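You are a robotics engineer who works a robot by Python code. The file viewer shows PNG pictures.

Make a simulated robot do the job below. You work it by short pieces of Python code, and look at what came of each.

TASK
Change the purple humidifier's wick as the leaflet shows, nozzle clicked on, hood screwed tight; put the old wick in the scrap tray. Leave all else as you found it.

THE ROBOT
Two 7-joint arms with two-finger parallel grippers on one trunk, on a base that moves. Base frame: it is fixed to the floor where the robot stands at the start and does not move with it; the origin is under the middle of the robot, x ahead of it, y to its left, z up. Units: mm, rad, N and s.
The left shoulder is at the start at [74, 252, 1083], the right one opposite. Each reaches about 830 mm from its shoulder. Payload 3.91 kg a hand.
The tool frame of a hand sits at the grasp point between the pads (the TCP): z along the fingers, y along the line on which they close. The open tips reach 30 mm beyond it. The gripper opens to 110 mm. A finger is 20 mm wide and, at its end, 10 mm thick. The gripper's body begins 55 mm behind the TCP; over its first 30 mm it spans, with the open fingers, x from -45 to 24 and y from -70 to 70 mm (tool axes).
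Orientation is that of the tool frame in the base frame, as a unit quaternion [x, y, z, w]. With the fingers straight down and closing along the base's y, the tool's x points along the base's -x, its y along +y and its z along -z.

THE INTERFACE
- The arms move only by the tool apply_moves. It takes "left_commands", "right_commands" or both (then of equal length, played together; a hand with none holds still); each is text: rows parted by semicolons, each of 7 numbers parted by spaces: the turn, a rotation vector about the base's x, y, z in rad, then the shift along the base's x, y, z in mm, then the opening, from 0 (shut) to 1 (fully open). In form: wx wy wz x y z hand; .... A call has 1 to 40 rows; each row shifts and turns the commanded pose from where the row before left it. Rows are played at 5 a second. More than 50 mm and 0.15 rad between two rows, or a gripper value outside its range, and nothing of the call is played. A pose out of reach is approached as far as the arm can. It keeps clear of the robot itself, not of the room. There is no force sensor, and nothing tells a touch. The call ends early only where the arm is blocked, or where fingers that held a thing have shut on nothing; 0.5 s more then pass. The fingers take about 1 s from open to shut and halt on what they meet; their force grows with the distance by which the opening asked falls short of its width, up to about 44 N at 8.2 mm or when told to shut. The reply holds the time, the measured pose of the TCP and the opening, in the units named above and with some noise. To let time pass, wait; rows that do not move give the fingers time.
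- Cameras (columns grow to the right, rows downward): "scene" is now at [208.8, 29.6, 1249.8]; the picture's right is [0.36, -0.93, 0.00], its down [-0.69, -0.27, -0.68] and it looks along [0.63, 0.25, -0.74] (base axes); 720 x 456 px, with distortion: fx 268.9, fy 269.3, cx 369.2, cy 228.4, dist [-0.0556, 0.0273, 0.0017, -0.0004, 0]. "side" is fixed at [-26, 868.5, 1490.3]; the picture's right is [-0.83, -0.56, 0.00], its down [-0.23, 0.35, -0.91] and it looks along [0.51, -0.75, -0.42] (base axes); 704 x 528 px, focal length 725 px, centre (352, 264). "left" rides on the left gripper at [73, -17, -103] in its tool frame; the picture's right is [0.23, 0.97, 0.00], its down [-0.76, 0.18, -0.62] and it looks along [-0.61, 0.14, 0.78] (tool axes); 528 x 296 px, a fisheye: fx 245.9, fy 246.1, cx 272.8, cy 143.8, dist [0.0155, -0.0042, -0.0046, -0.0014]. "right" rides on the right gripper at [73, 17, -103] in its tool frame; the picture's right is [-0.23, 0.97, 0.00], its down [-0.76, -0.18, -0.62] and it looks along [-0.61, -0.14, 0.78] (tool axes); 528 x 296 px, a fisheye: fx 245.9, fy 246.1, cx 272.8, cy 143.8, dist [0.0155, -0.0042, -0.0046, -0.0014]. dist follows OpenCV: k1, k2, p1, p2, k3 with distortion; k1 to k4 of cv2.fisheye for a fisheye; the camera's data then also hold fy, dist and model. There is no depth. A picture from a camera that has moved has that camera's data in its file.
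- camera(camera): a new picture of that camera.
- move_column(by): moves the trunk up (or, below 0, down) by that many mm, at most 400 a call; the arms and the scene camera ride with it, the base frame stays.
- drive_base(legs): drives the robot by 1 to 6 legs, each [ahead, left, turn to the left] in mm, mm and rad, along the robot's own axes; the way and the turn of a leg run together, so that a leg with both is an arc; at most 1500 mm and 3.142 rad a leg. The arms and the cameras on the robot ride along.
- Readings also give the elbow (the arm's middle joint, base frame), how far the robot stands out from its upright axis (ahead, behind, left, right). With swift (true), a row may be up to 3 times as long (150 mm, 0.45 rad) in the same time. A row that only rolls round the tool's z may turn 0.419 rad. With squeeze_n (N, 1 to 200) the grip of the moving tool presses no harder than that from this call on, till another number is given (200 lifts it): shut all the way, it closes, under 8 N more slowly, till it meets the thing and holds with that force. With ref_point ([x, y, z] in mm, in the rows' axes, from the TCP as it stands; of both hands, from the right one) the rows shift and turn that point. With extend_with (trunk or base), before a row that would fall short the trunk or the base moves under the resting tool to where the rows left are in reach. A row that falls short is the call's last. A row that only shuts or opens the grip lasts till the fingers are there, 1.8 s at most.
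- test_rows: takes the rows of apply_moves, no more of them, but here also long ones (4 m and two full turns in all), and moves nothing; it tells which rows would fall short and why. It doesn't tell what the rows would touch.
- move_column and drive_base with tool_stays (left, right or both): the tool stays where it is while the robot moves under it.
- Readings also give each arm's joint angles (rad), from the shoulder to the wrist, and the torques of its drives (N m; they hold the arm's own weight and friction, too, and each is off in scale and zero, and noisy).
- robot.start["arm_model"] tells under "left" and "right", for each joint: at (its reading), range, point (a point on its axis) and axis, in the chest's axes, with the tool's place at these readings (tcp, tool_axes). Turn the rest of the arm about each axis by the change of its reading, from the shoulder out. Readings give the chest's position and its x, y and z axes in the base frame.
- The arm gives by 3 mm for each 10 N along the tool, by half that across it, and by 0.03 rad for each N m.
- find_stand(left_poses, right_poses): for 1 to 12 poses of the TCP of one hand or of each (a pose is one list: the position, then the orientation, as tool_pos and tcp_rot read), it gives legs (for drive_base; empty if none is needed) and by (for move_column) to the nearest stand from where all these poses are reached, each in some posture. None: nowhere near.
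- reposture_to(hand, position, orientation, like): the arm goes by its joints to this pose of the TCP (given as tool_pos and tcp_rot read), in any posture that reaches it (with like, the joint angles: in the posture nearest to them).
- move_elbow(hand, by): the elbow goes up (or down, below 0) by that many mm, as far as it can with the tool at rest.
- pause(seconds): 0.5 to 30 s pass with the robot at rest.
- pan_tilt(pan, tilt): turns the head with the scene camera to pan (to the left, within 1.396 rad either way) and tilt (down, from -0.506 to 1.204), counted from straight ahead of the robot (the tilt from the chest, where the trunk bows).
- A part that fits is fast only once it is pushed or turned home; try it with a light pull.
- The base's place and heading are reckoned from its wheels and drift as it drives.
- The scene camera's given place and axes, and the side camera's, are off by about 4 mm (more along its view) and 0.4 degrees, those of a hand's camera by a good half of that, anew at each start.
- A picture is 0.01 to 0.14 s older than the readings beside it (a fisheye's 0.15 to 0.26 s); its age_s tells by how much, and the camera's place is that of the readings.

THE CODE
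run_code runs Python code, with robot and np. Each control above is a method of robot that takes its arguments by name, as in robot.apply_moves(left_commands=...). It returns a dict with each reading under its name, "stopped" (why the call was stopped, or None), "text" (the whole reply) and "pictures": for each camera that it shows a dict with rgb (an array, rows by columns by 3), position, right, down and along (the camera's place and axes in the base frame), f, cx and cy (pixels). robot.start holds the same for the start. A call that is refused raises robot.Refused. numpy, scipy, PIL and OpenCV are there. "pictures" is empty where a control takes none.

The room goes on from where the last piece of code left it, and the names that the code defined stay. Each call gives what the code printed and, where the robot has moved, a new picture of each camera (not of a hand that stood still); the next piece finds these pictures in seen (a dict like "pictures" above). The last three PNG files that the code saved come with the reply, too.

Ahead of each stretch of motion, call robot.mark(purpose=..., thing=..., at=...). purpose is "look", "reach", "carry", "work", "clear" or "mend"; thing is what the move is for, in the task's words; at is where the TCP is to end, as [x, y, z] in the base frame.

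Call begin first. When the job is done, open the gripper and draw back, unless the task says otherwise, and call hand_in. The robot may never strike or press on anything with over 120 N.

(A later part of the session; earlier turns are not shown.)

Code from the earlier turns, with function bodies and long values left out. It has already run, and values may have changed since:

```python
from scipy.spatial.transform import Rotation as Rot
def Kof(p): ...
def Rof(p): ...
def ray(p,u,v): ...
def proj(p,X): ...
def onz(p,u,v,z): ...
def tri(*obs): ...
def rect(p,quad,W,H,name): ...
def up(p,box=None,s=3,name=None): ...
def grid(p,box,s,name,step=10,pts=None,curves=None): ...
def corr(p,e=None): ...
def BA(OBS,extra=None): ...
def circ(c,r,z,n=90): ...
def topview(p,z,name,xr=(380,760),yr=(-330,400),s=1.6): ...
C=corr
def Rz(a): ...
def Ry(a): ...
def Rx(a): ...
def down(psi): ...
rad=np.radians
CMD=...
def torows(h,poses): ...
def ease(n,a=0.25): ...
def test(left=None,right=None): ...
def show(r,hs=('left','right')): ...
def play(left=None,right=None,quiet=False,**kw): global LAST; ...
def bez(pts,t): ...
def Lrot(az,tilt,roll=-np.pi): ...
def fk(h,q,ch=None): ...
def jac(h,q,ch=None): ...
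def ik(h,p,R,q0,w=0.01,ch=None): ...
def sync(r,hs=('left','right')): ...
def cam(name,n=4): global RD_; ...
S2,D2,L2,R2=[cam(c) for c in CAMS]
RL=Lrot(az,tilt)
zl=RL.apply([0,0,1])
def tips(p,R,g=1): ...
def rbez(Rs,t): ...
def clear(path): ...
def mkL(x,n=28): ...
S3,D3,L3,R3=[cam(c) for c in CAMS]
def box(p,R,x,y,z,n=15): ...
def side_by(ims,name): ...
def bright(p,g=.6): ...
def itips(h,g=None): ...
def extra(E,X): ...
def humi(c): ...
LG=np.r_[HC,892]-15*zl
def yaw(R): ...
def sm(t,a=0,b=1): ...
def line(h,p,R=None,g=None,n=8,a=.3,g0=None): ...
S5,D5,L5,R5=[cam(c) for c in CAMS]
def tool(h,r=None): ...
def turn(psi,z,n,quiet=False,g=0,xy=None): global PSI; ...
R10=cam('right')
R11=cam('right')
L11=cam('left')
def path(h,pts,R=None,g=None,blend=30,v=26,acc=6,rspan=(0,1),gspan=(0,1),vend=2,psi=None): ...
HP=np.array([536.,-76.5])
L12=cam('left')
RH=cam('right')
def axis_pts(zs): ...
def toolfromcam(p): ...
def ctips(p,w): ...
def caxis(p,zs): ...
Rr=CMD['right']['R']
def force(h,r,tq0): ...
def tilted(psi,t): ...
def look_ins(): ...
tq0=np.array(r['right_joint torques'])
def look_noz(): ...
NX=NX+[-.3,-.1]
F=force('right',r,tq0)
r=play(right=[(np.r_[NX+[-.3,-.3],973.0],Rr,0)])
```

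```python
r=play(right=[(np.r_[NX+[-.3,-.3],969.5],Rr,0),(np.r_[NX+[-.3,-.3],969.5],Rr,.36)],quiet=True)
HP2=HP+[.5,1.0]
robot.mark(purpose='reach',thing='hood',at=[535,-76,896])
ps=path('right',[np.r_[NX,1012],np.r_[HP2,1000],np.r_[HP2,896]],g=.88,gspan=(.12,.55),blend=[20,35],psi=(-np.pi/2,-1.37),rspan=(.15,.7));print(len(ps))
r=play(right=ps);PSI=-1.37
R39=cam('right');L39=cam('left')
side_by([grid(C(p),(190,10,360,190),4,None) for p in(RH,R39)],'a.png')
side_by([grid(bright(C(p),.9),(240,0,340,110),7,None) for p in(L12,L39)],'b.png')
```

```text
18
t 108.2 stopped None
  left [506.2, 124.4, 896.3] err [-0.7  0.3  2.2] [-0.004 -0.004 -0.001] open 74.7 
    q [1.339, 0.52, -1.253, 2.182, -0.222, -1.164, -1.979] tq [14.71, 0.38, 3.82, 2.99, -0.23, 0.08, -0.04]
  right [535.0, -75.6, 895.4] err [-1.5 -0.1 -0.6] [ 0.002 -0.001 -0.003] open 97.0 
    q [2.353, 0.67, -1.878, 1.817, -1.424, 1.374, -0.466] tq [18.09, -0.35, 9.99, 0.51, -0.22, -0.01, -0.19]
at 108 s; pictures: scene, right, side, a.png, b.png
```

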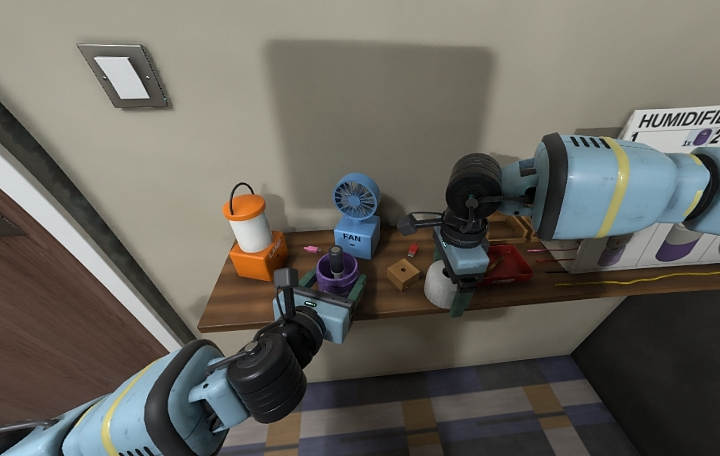

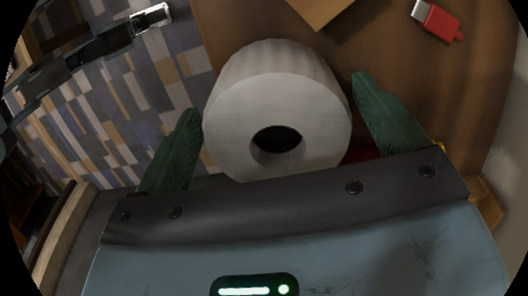

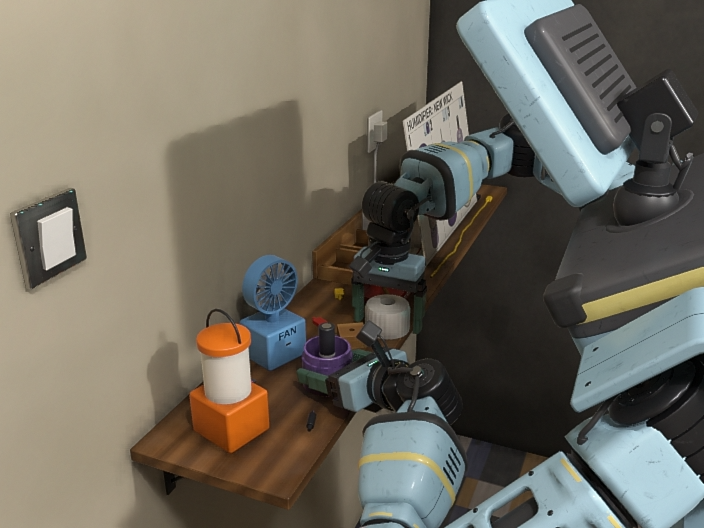

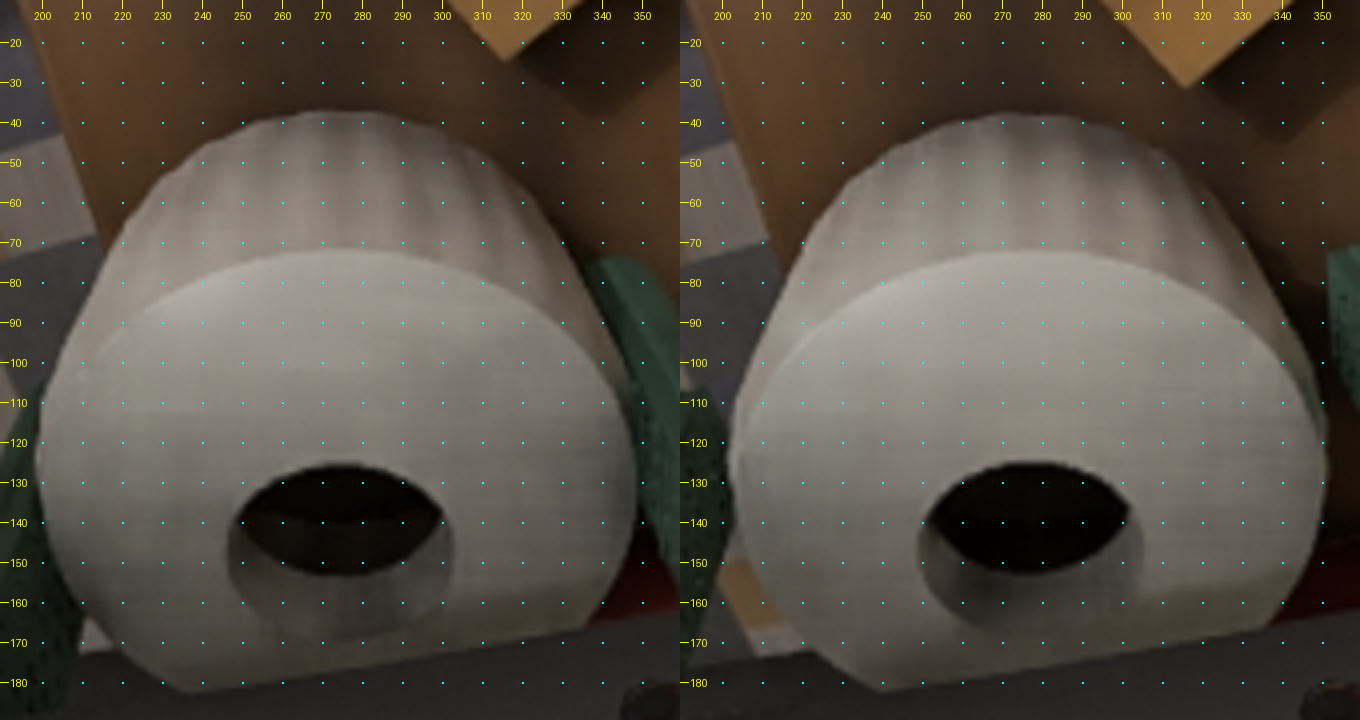

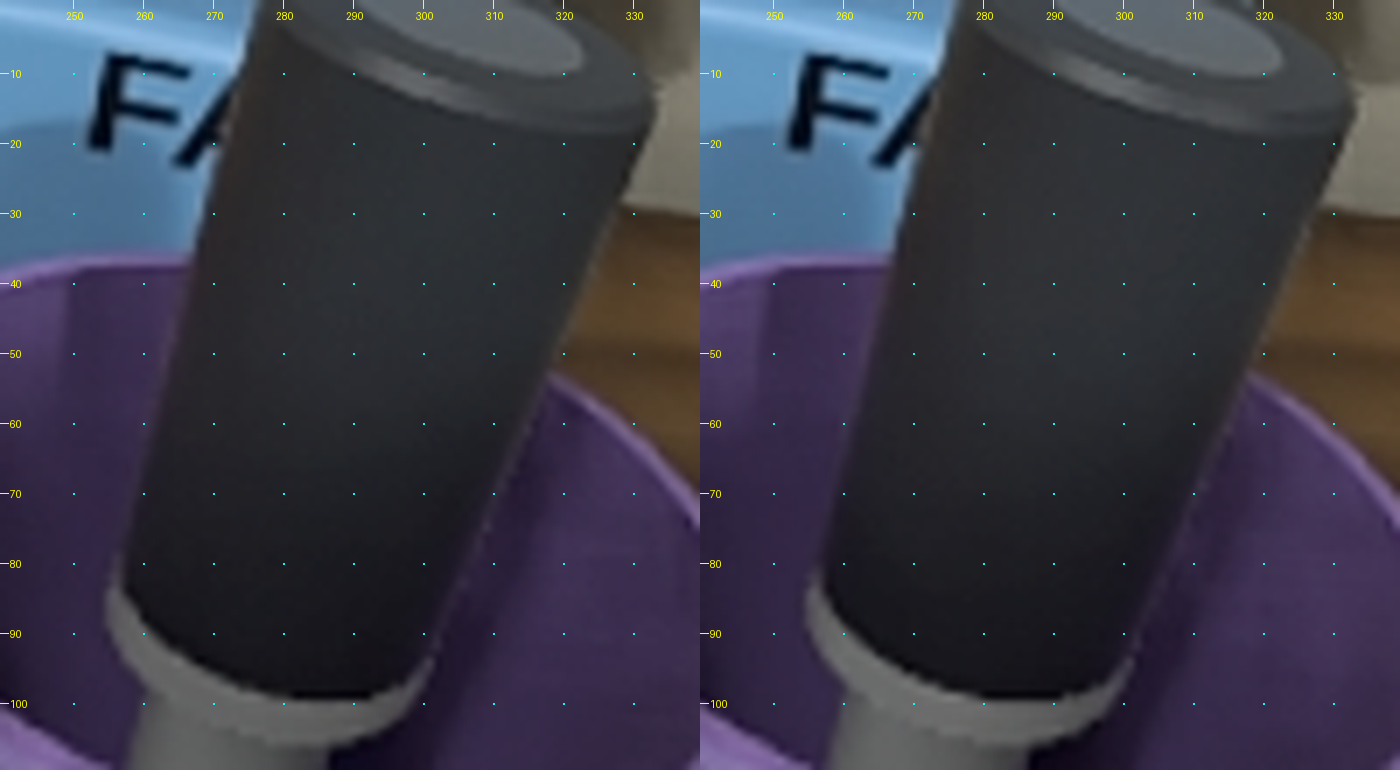

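```python
HP2=HP2+[1,0.2];Rh=CMD['right']['R']
r=play(right=[(np.r_[HP2,896],Rh,.76),(np.r_[HP2,896],Rh,0)],quiet=True);print(r['right_opening'])
AX=np.array([523.,122.3])
robot.mark(purpose='carry',thing='hood',at=[522,121,953])
ps=path('right',[np.r_[HP2,1010],np.r_[AX,1024],np.r_[AX,965]],blend=[45,14],psi=(PSI,1.12),rspan=(.1,.88));print(len(ps))
for p,_,_ in ps[8::2]: print(p.round())
r=play(right=ps);PSI=1.12;tq0=np.array(r['right_joint torques'])
R40=cam('right');L40=cam('left')
side_by([grid(bright(C(p),.8),(190,10,360,190),4,None) for p in(R11,R40)],'a.png')
side_by([grid(C(p),(190,0,410,170),3.4,None) for p in(L11,L40)],'b.png')
```

```text
75.3
27
[ 535.  -45. 1011.]
[ 534.  -22. 1014.]
[ 532.    1. 1015.]
[ 530.   24. 1017.]
[ 528.   47. 1019.]
[ 527.   74. 1021.]
[ 524.  105. 1023.]
[523. 122. 999.]
[523. 122. 976.]
[523. 122. 965.]
t 115.1 stopped None
  left [506.2, 124.4, 896.3] err [-0.7  0.3  2.2] [-0.002 -0.005 -0.   ] open 74.7 
    q [1.337, 0.52, -1.255, 2.182, -0.223, -1.162, -1.977] tq [14.93, 0.22, 3.96, 2.55, -0.15, 0.1, -0.07]
  right [521.1, 121.8, 965.0] err [-1.9 -0.5  0. ] [ 0.002  0.001 -0.003] open 75.3 
    q [2.283, 0.119, -1.597, 1.342, -1.403, 1.604, -2.838] tq [21.38, 1.21, 9.75, 0.68, -0.18, 0.09, -0.14]
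at 115 s; pictures: scene, right, side, a.png, b.png
```

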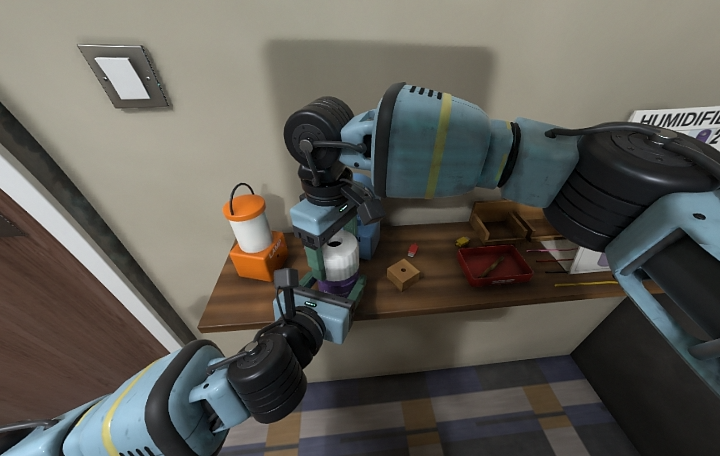

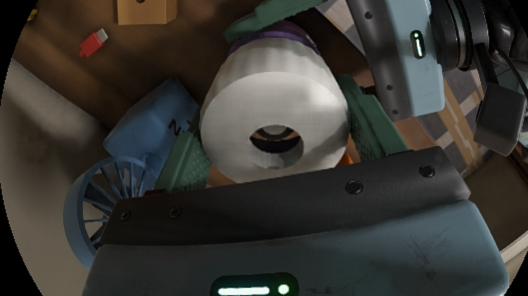

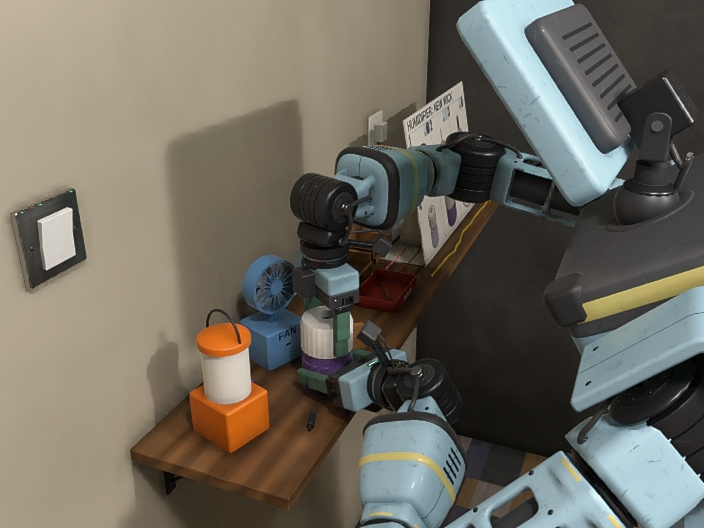

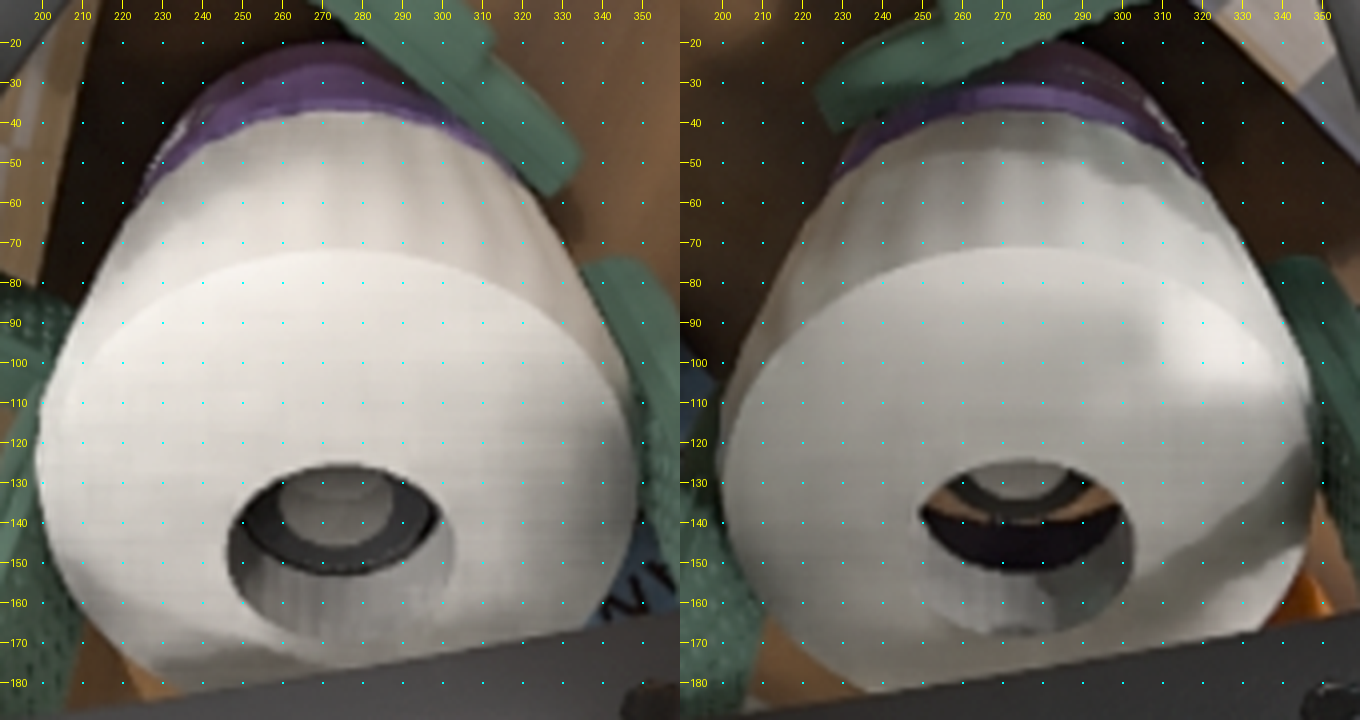

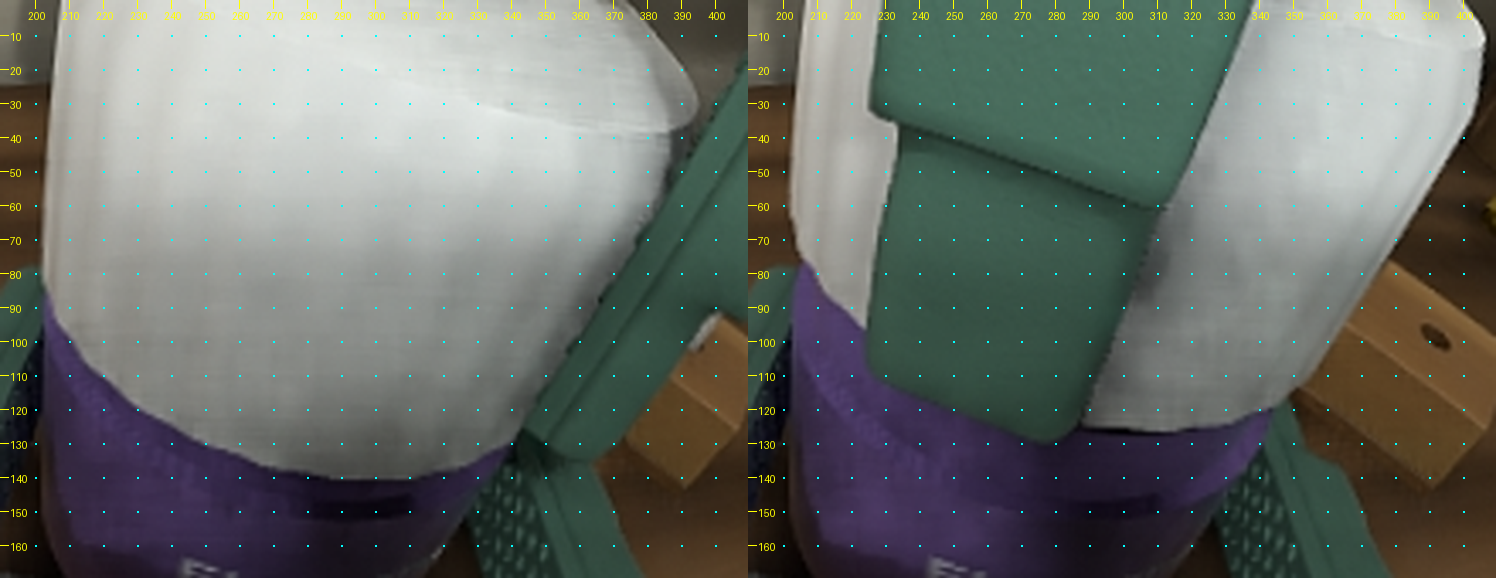

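```python
Rh=CMD['right']['R'];AX=AX+[0,-.3]
r=play(right=[(np.r_[AX,z],Rh,0) for z in(962,959,956)],quiet=True);F=force('right',r,tq0);print(r['right_tool_pos'],F)
if F[2]>-4:
    r=play(right=[(np.r_[AX,z],Rh,0) for z in(953,950)]);print(force('right',r,tq0))
R41=cam('right');L41=cam('left')
side_by([grid(bright(C(p),.8),(235,110,315,180),4.5,None) for p in(R5,R10,R11,R41)],'a.png')
```

```text
[520.1, 122.0, 956.1] [ 0.3  0.3 -1.3]
t 116.7 stopped None
  left [506.1, 124.3, 896.3] err [-0.8  0.2  2.2] [-0.    -0.002  0.001] open 74.7 
    q [1.337, 0.52, -1.255, 2.18, -0.222, -1.162, -1.979] tq [14.94, -0.07, 3.97, 2.9, -0.31, 0.12, 0.0]
  right [521.6, 121.4, 953.3] err [-1.4 -0.6  3.3] [-0.001  0.002 -0.003] open 75.3 
    q [2.264, 0.12, -1.607, 1.347, -1.419, 1.588, -2.836] tq [16.85, 0.22, 7.9, 1.41, -0.11, -0.1, -0.11]
[-0.6  1.3 -8.8]
at 117 s; pictures: scene, right, side, a.png
```

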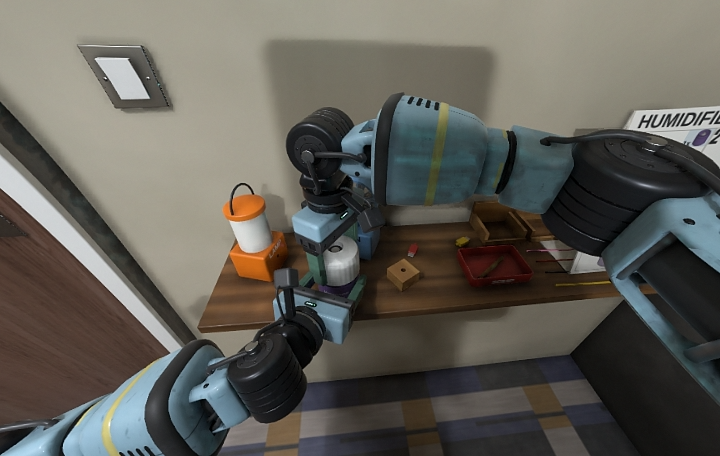

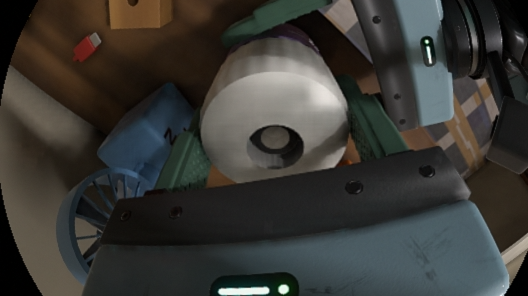

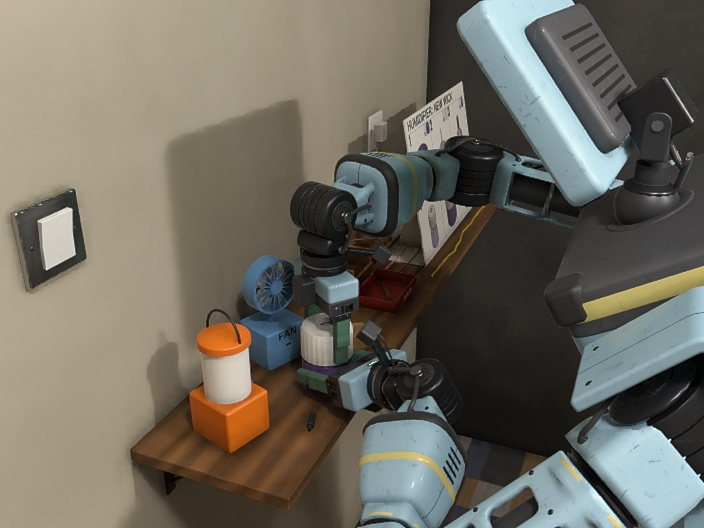

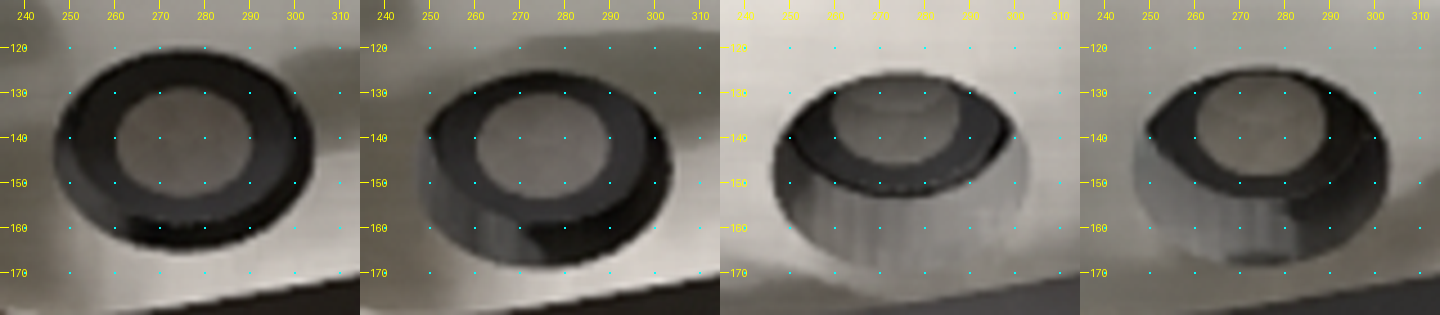

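```python
robot.mark(purpose='work',thing='hood',at=[522,121,948])
AX=AX+[0,-.3]
r=turn(-4.65,948.6,20)
R42=cam('right');L42=cam('left')
side_by([grid(bright(C(p),.8),(235,110,315,180),4.5,None) for p in(R5,R10,R41,R42)],'a.png')
```

```text
t 121.1 stopped None
  left [506.0, 124.6, 896.3] err [-0.9  0.5  2.2] [-0.    -0.002 -0.002] open 74.7 
    q [1.337, 0.52, -1.255, 2.182, -0.222, -1.162, -1.979] tq [14.99, -0.04, 3.95, 2.89, -0.24, 0.23, 0.04]
  right [520.0, 122.6, 950.6] err [-3.   0.9  2. ] [-0.003 -0.    -0.004] open 75.3 
    q [2.585, 0.026, -2.091, 1.351, -0.963, 1.246, 2.805] tq [18.99, 1.55, 7.03, -1.68, 0.09, 0.09, -0.08]
at 121 s; pictures: scene, right, side, a.png
```

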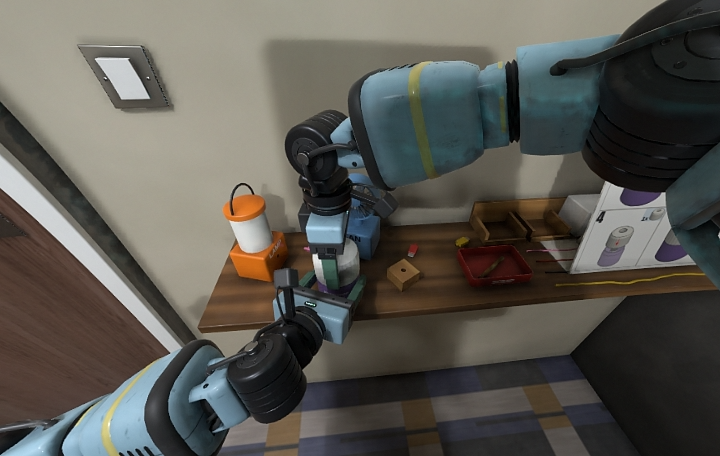

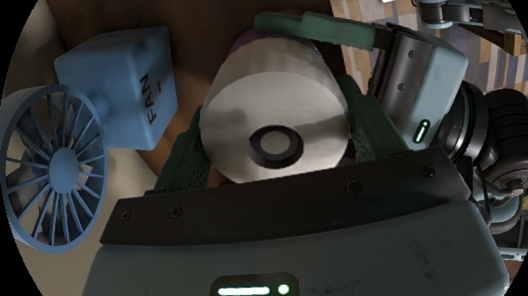

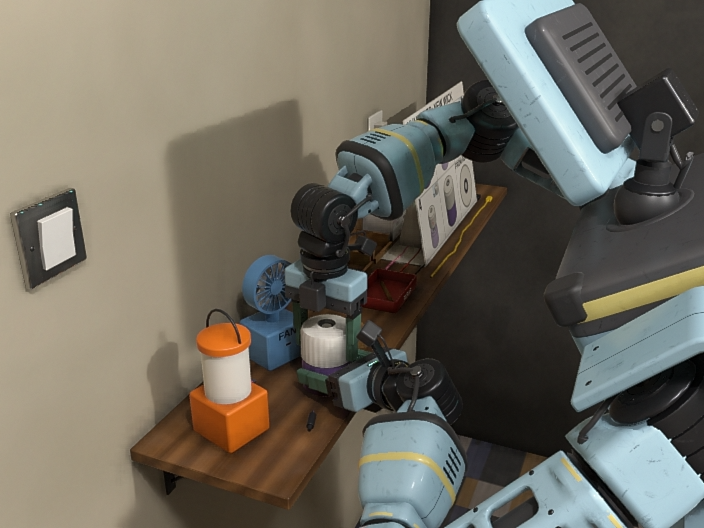

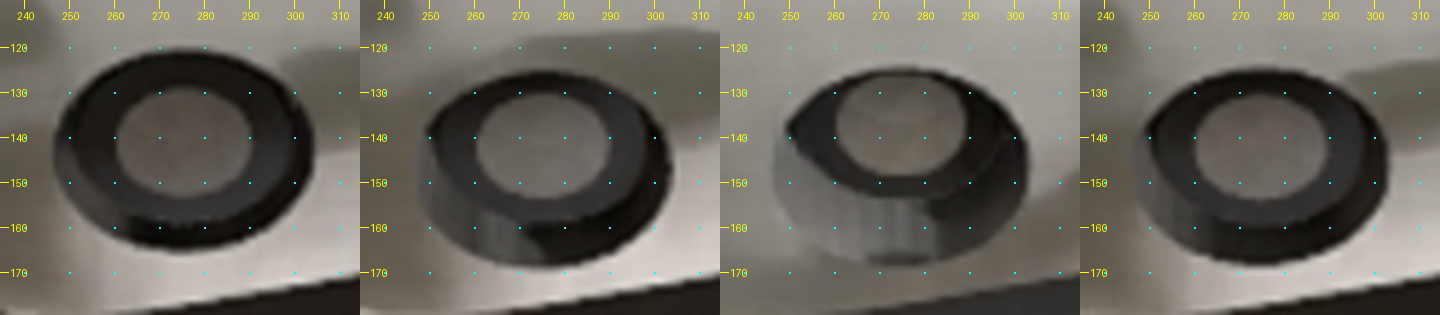

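```python
c=CMD['right'];ZH3=950.6
ps=[(np.r_[AX,ZH3],c['R'],0),(np.r_[AX,ZH3],c['R'],.82)]
ps+=[(np.r_[AX+[0,.4*t],ZH3],down(PSI+(0.9-PSI)*t),.82) for t in ease(17,.15)]
ps+=[(ps[-1][0],ps[-1][1],0)]
r=play(right=ps);PSI=0.9
r=turn(-2.1,948.2,11)
R43=cam('right');L43=cam('left')
side_by([grid(bright(C(p),.8),(235,110,315,180),4.5,None) for p in(R5,R42,R43)],'a.png')
```

```text
t 126.4 stopped None
  left [506.0, 124.5, 896.3] err [-0.9  0.4  2.2] [-0.    -0.002 -0.002] open 74.7 
    q [1.337, 0.52, -1.255, 2.182, -0.222, -1.164, -1.979] tq [14.91, 0.23, 3.84, 2.64, -0.22, 0.22, -0.01]
  right [521.6, 122.0, 950.5] err [-1.4 -0.1 -0.1] [ 0.002 -0.004  0.   ] open 76.1 
    q [2.271, 0.122, -1.621, 1.354, -1.412, 1.574, -2.616] tq [20.47, 0.56, 10.16, 0.69, -0.03, 0.07, -0.21]
t 129.0 stopped None
  left [506.1, 124.7, 896.3] err [-0.8  0.6  2.2] [-0.    -0.002 -0.002] open 74.7 
    q [1.335, 0.52, -1.255, 2.18, -0.222, -1.161, -1.977] tq [14.92, 0.11, 3.96, 3.02, -0.21, 0.25, -0.05]
  right [520.9, 122.1, 949.7] err [-2.1  0.4  1.5] [-0.002  0.003  0.001] open 76.1 
    q [2.384, 0.105, -1.794, 1.351, -1.258, 1.45, 0.351] tq [20.04, 1.95, 8.28, -0.94, -0.35, -0.22, -0.15]
at 129 s; pictures: scene, right, side, a.png
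```

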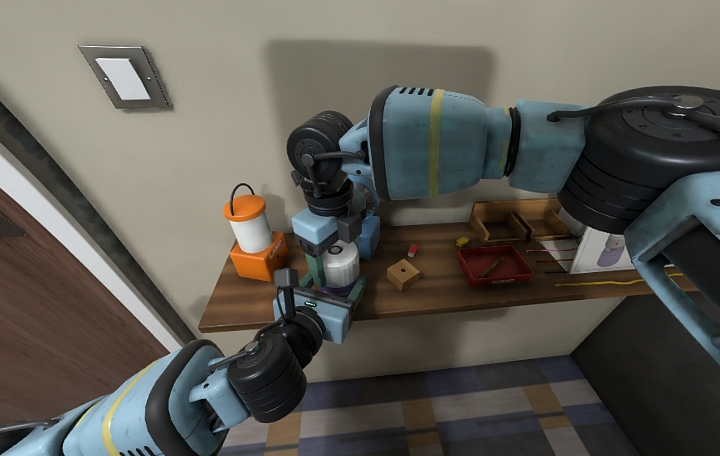

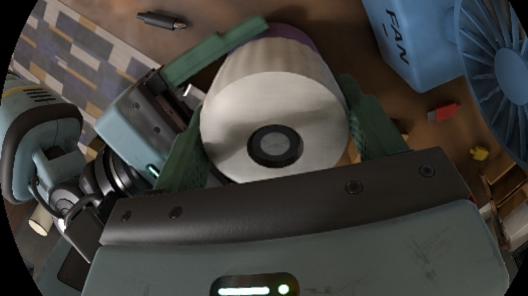

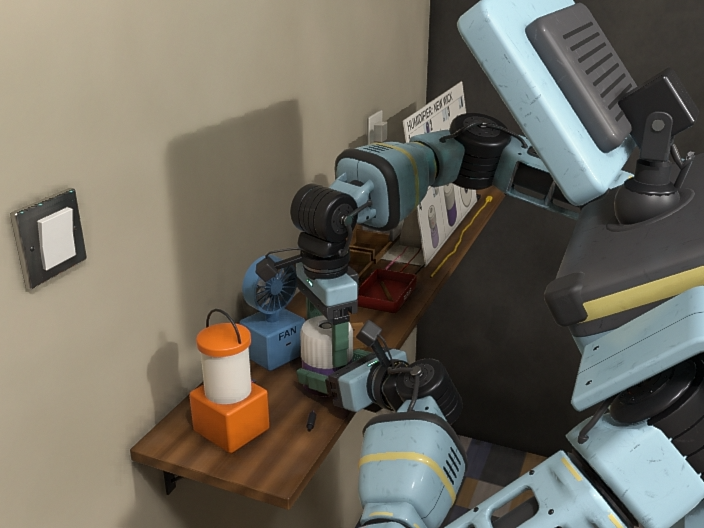

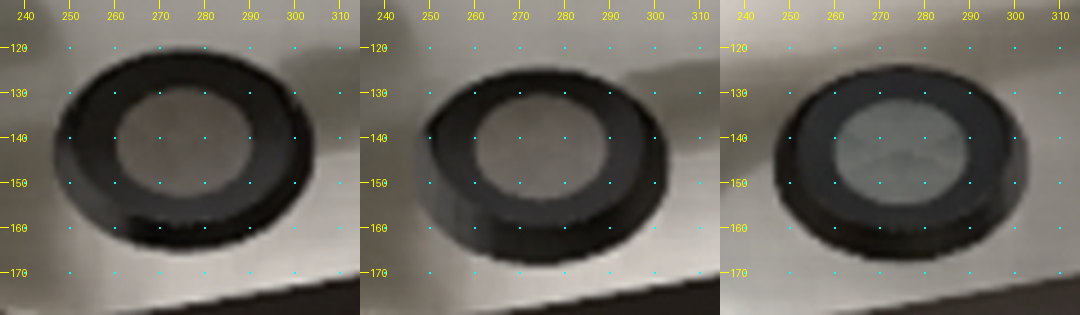

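```python
for i in range(20):
    PSI-=0.1
    r=play(right=[(np.r_[AX,948.2+(PSI+2.1)*.45],down(PSI),0)],quiet=True)
    e=(Rot.from_quat(r['right_tcp_rot'])*CMD['right']['R'].inv()).as_rotvec()[2]
    print(round(PSI,2),r['right_tool_pos'],round(e,3),r['right_joint torques'][6],r['left_joint torques'][5])
    if r['right_joint torques'][6]>0.35: break
R44=cam('right');L44=cam('left')
side_by([grid(bright(C(p),.8),(235,110,315,180),4.5,None) for p in(R5,R43,R44)],'a.png')
side_by([grid(C(p),(190,0,410,190),3.4,None) for p in(L5,L44)],'b.png')
```

```text
-2.2 [520.9, 122.1, 949.6] 0.001 -0.03 0.21
-2.3 [520.8, 122.1, 949.6] 0.001 -0.06 0.27
-2.4 [520.7, 122.0, 949.5] 0.006 0.09 0.24
-2.5 [520.7, 122.1, 949.5] 0.012 0.2 0.34
-2.6 [520.6, 122.2, 949.4] 0.008 0.25 0.3
-2.7 [520.5, 122.2, 949.4] 0.014 0.36 0.24
at 132 s; pictures: scene, right, side, a.png, b.png
```

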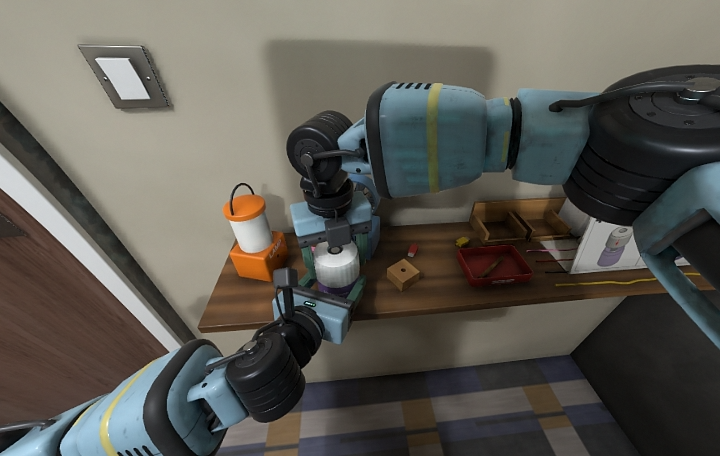

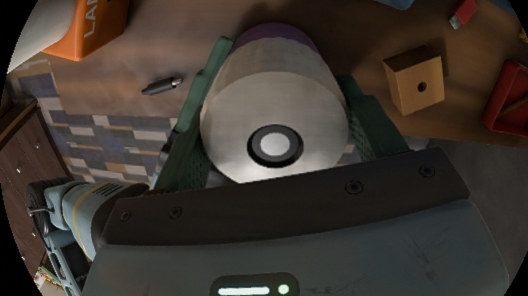

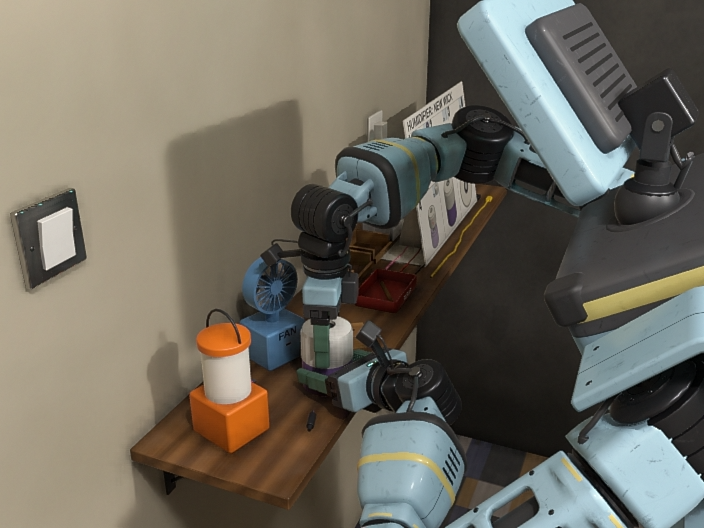

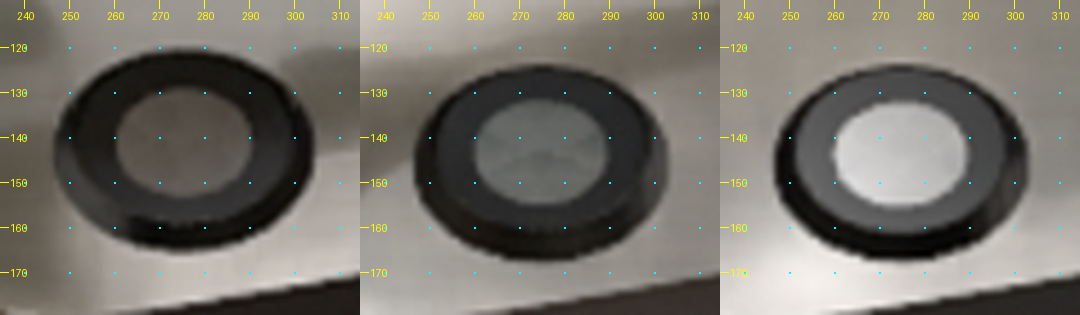

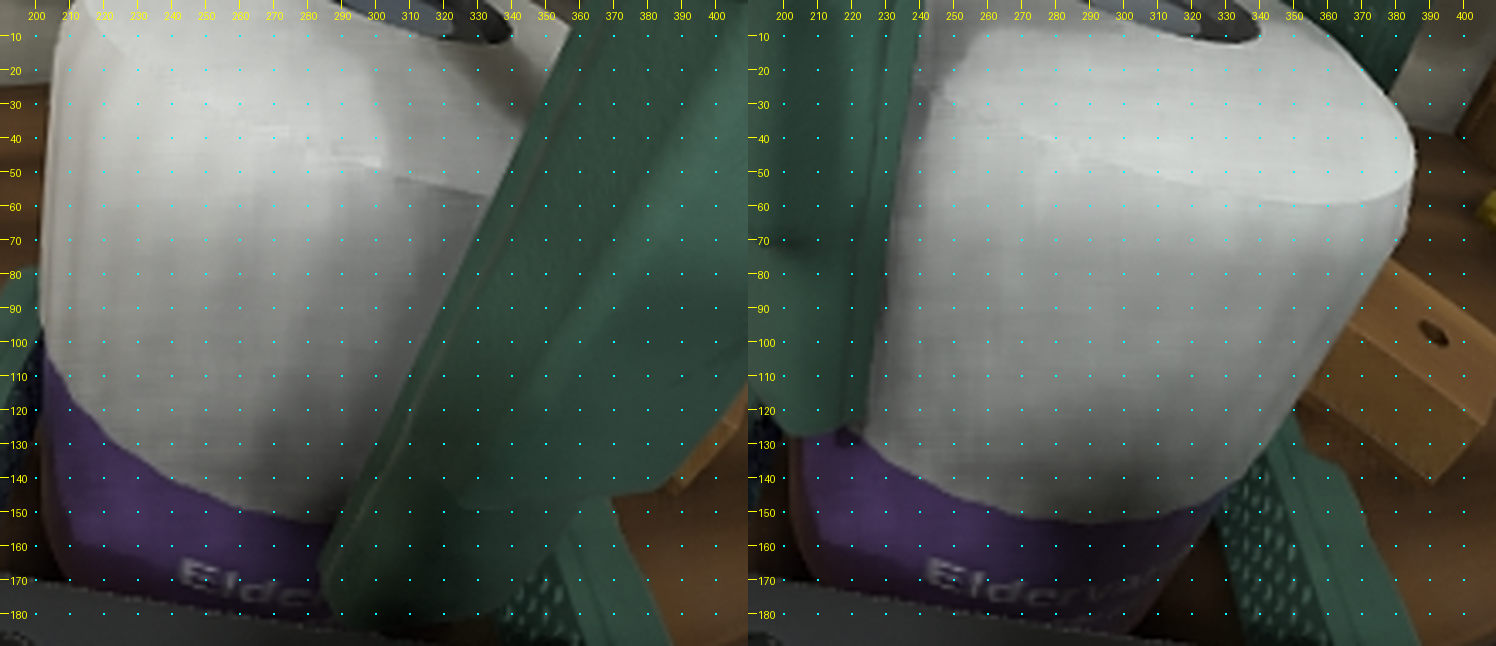

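```python
for i in range(8):
    PSI-=0.045
    r=play(right=[(np.r_[AX,948.],down(PSI),0)],quiet=True)
    e=(Rot.from_quat(r['right_tcp_rot'])*CMD['right']['R'].inv()).as_rotvec()[2]
    print(round(PSI,3),r['right_tool_pos'],round(e,3),r['right_joint torques'][6],r['left_joint torques'][5])
    if r['right_joint torques'][6]>0.8: break
L45=cam('left')
side_by([grid(C(p),(190,0,410,190),3.4,None) for p in(L44,L45)],'b.png')
```

```text
-2.745 [520.5, 122.2, 949.4] 0.014 0.37 0.22
-2.79 [520.4, 122.1, 949.4] 0.018 0.33 0.0
-2.835 [519.0, 120.8, 949.3] 0.031 0.83 -0.05
at 133 s; pictures: scene, right, side, b.png
```

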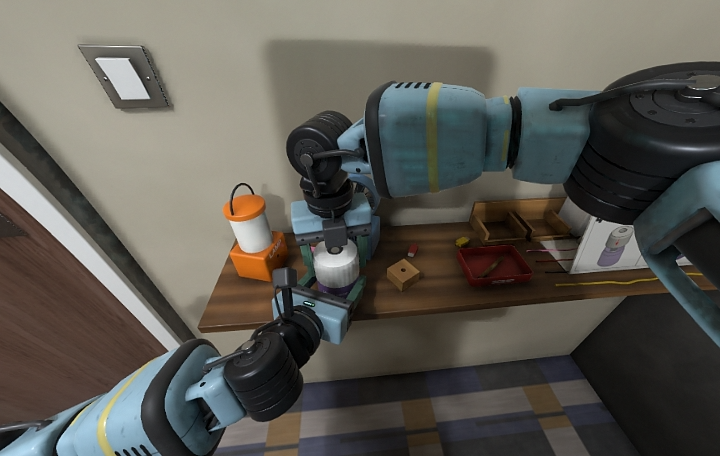

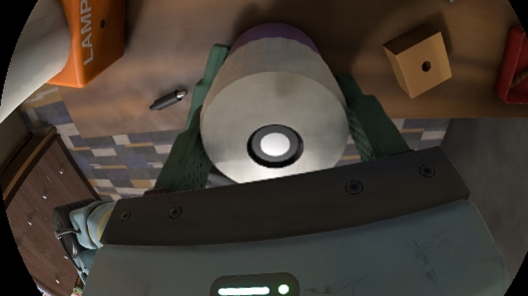

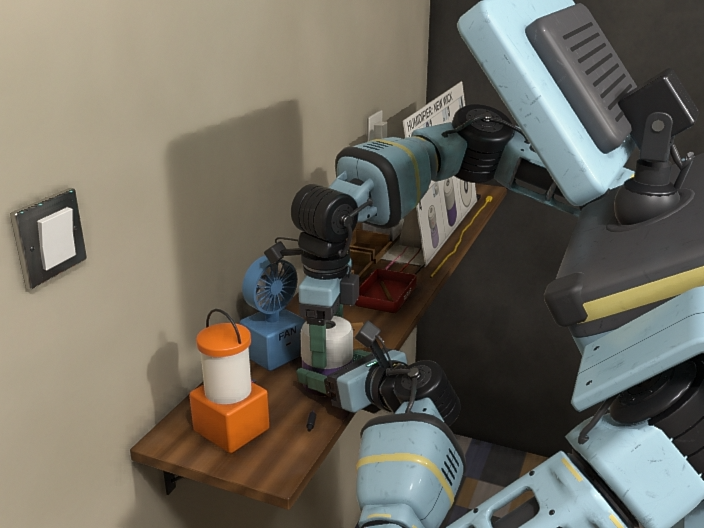

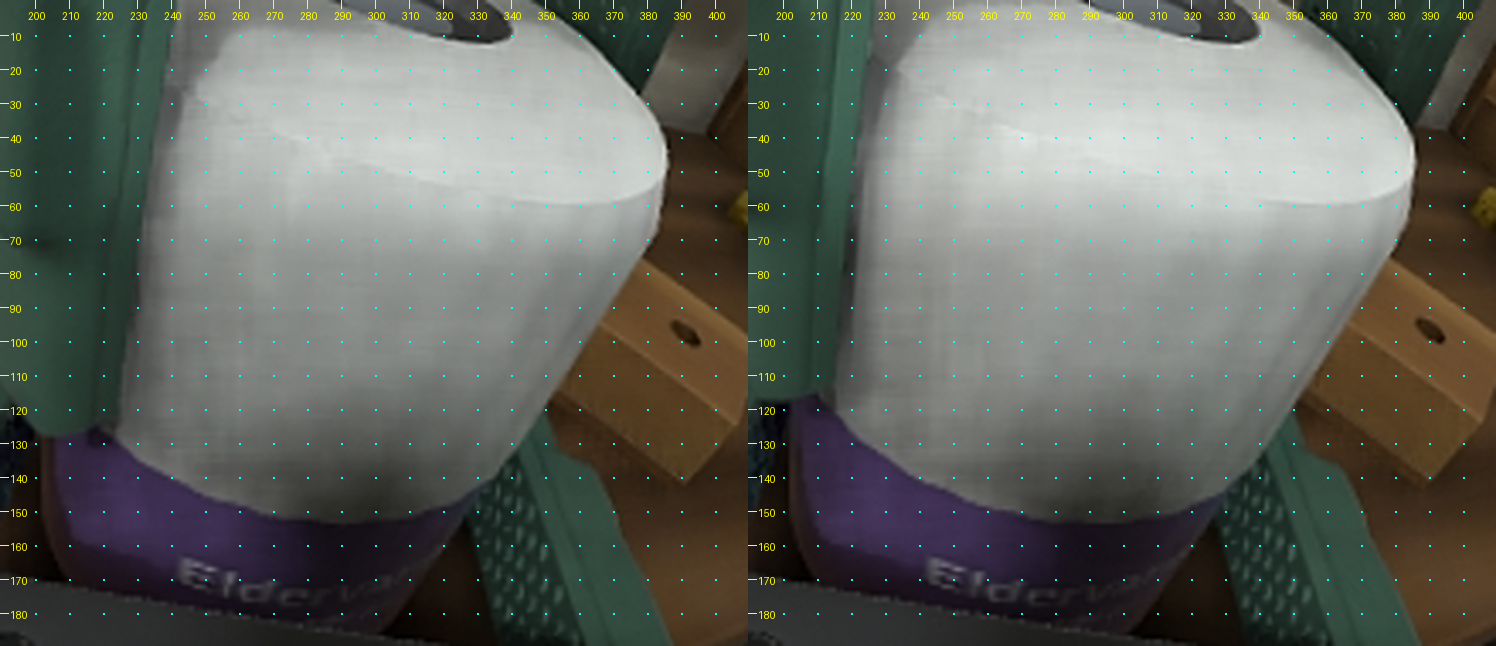

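```python
robot.mark(purpose='clear',thing='purple humidifier',at=[490,20,1090])
PSI+=0.025
r=play(right=[(np.r_[AX,949],down(PSI),0),(np.r_[AX,949],down(PSI),.82)],left=[(LG+[0,0,-.3],RL,0)]*2,quiet=True)
Rp=path('right',[np.r_[AX,1060],[490,20,1090]],g=1,gspan=(.3,.8),blend=45)
keep=dict(CMD['left']);CMD['left']['g']=1
Lp=path('left',[LG-70*zl,[405,140,915]],R=Lrot(rad(-32),rad(12)),rspan=(.45,1),blend=25,v=18);CMD['left']=keep
Lp=[(keep['p'],RL,g) for g in(0,0,0,.7,.85,1,1)]+Lp
n=max(len(Lp),len(Rp));Lp+=[Lp[-1]]*(n-len(Lp));Rp+=[Rp[-1]]*(n-len(Rp))
s=test(left=Lp,right=Rp);print(s)
if 'short' not in s: r=play(left=Lp,right=Rp)
SF=cam('scene');DF=cam('side')
side_by([up(p,(215,165,545,325),2.3) for p in(S2,SF)],'a.png')
side_by([up(p,(180,240,430,460),3) for p in(D3,DF)],'b.png')
side_by([up(p,(305,225,365,315),6) for p in(S2,SF)]+[up(p,(295,310,360,400),6) for p in(D3,DF)],'c.png')
```

```text
every row is in reach
t 137.7 stopped None
  left [403.0, 140.7, 915.9] err [-2.   0.7  0.9] [ 0.002 -0.001 -0.001] open 110.1 
    q [1.307, 0.874, -1.29, 2.505, -0.131, -0.834, -2.014] tq [13.44, 2.63, 4.23, 3.56, -0.52, 0.41, -0.13]
  right [488.1, 21.7, 1090.0] err [-1.9  1.7  0. ] [ 0.002  0.002 -0.004] open 108.2 
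    q [2.684, 0.386, -1.744, 1.609, -1.038, 1.607, 1.058] tq [17.36, -0.1, 8.93, -1.5, -0.23, 0.04, -0.18]
at 138 s; pictures: scene, right, left, side, a.png, b.png, c.png
```

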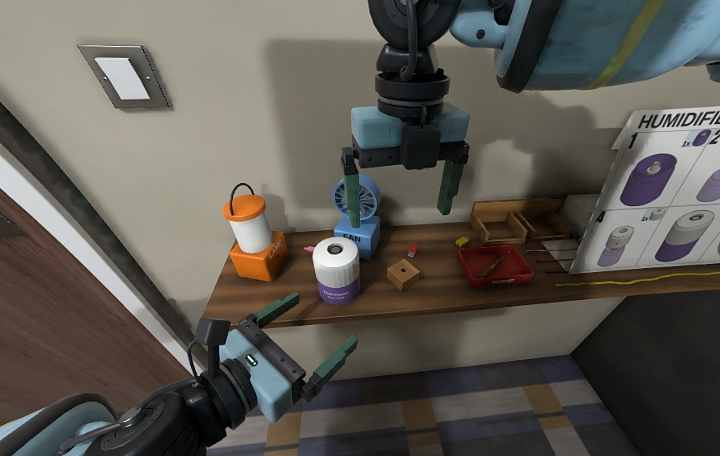

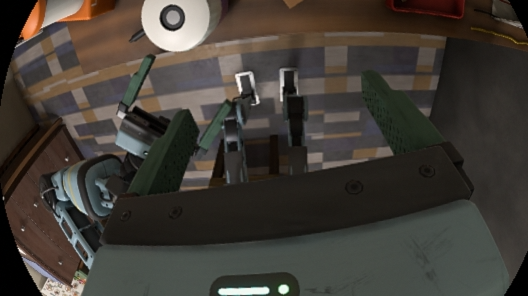

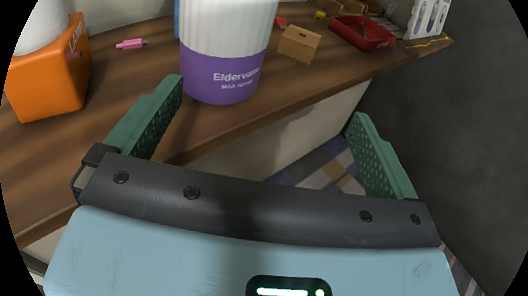

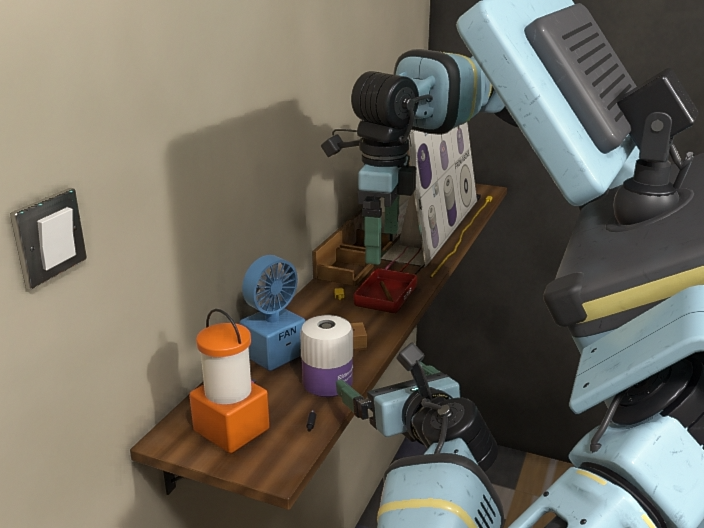

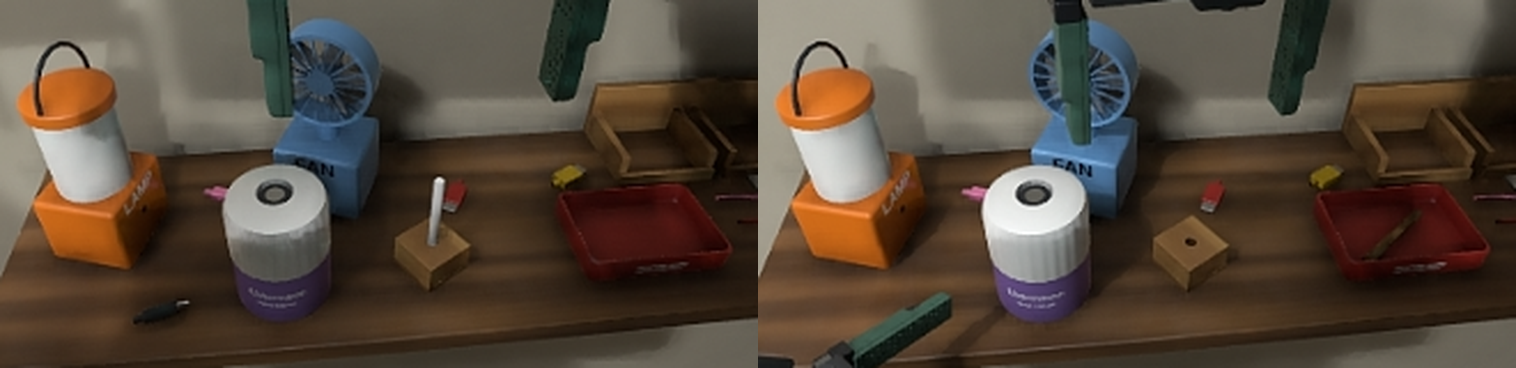

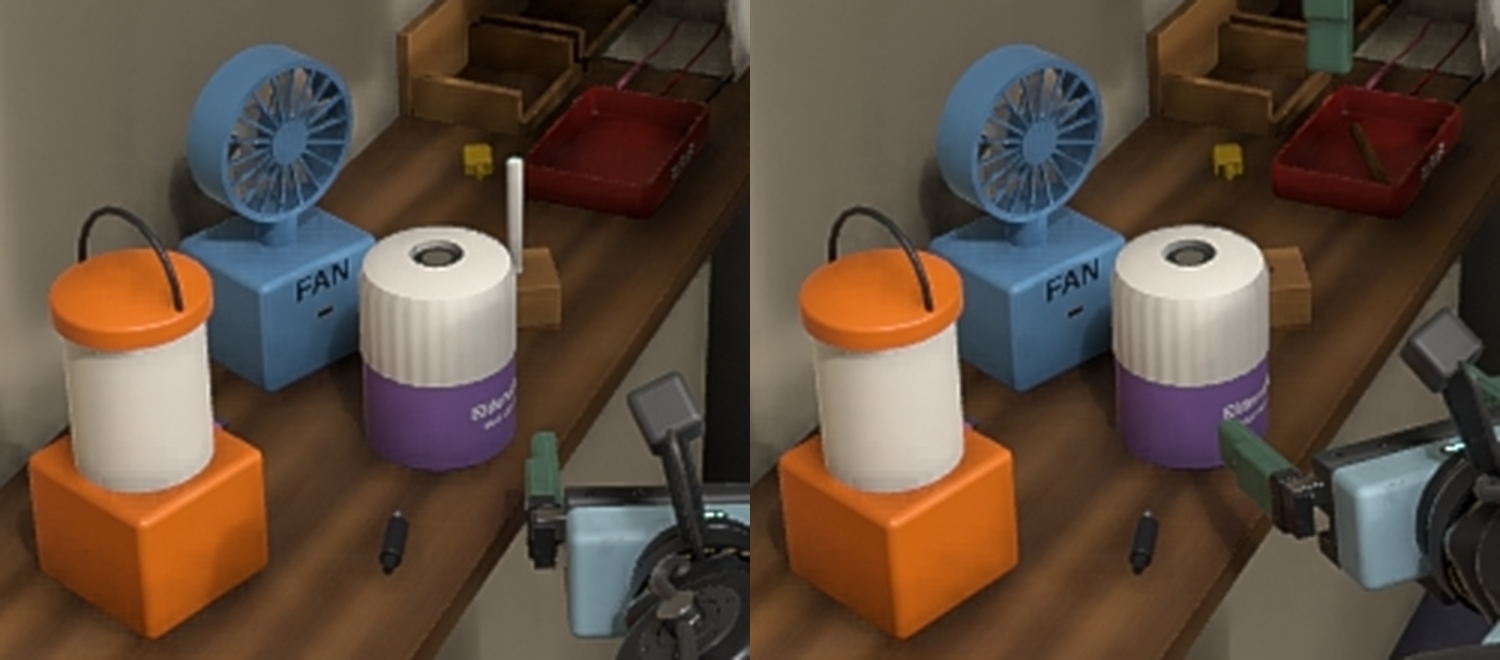

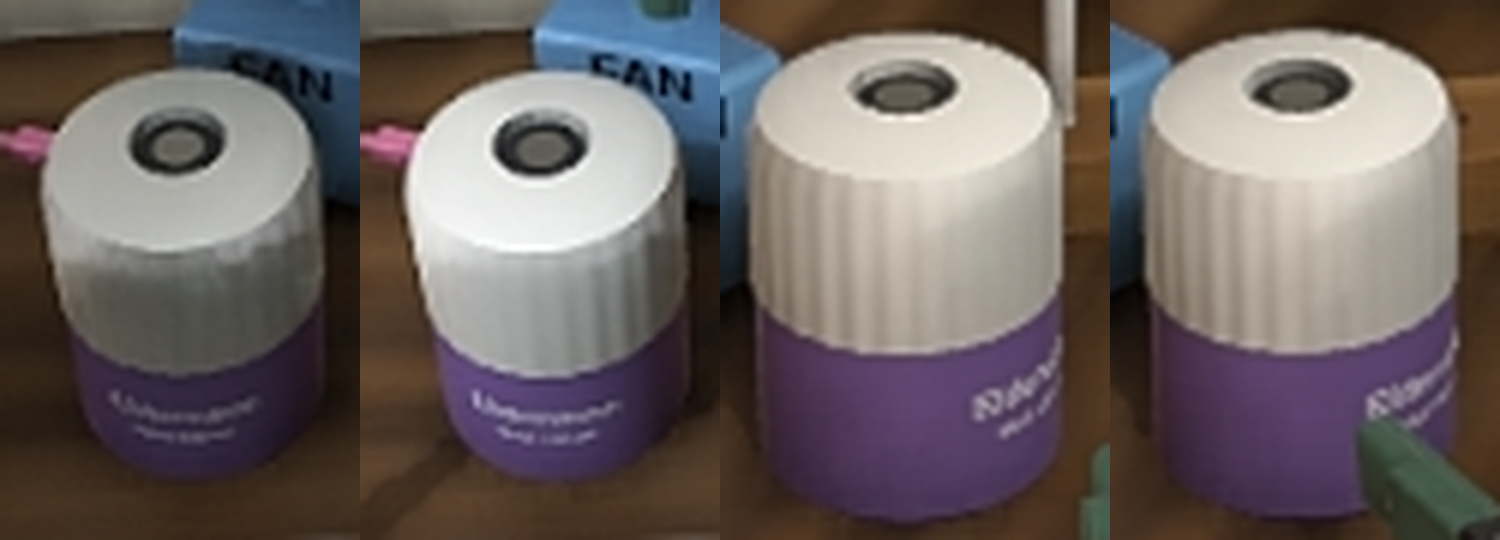

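Request:
hand_in()

```text
Handed in.
```

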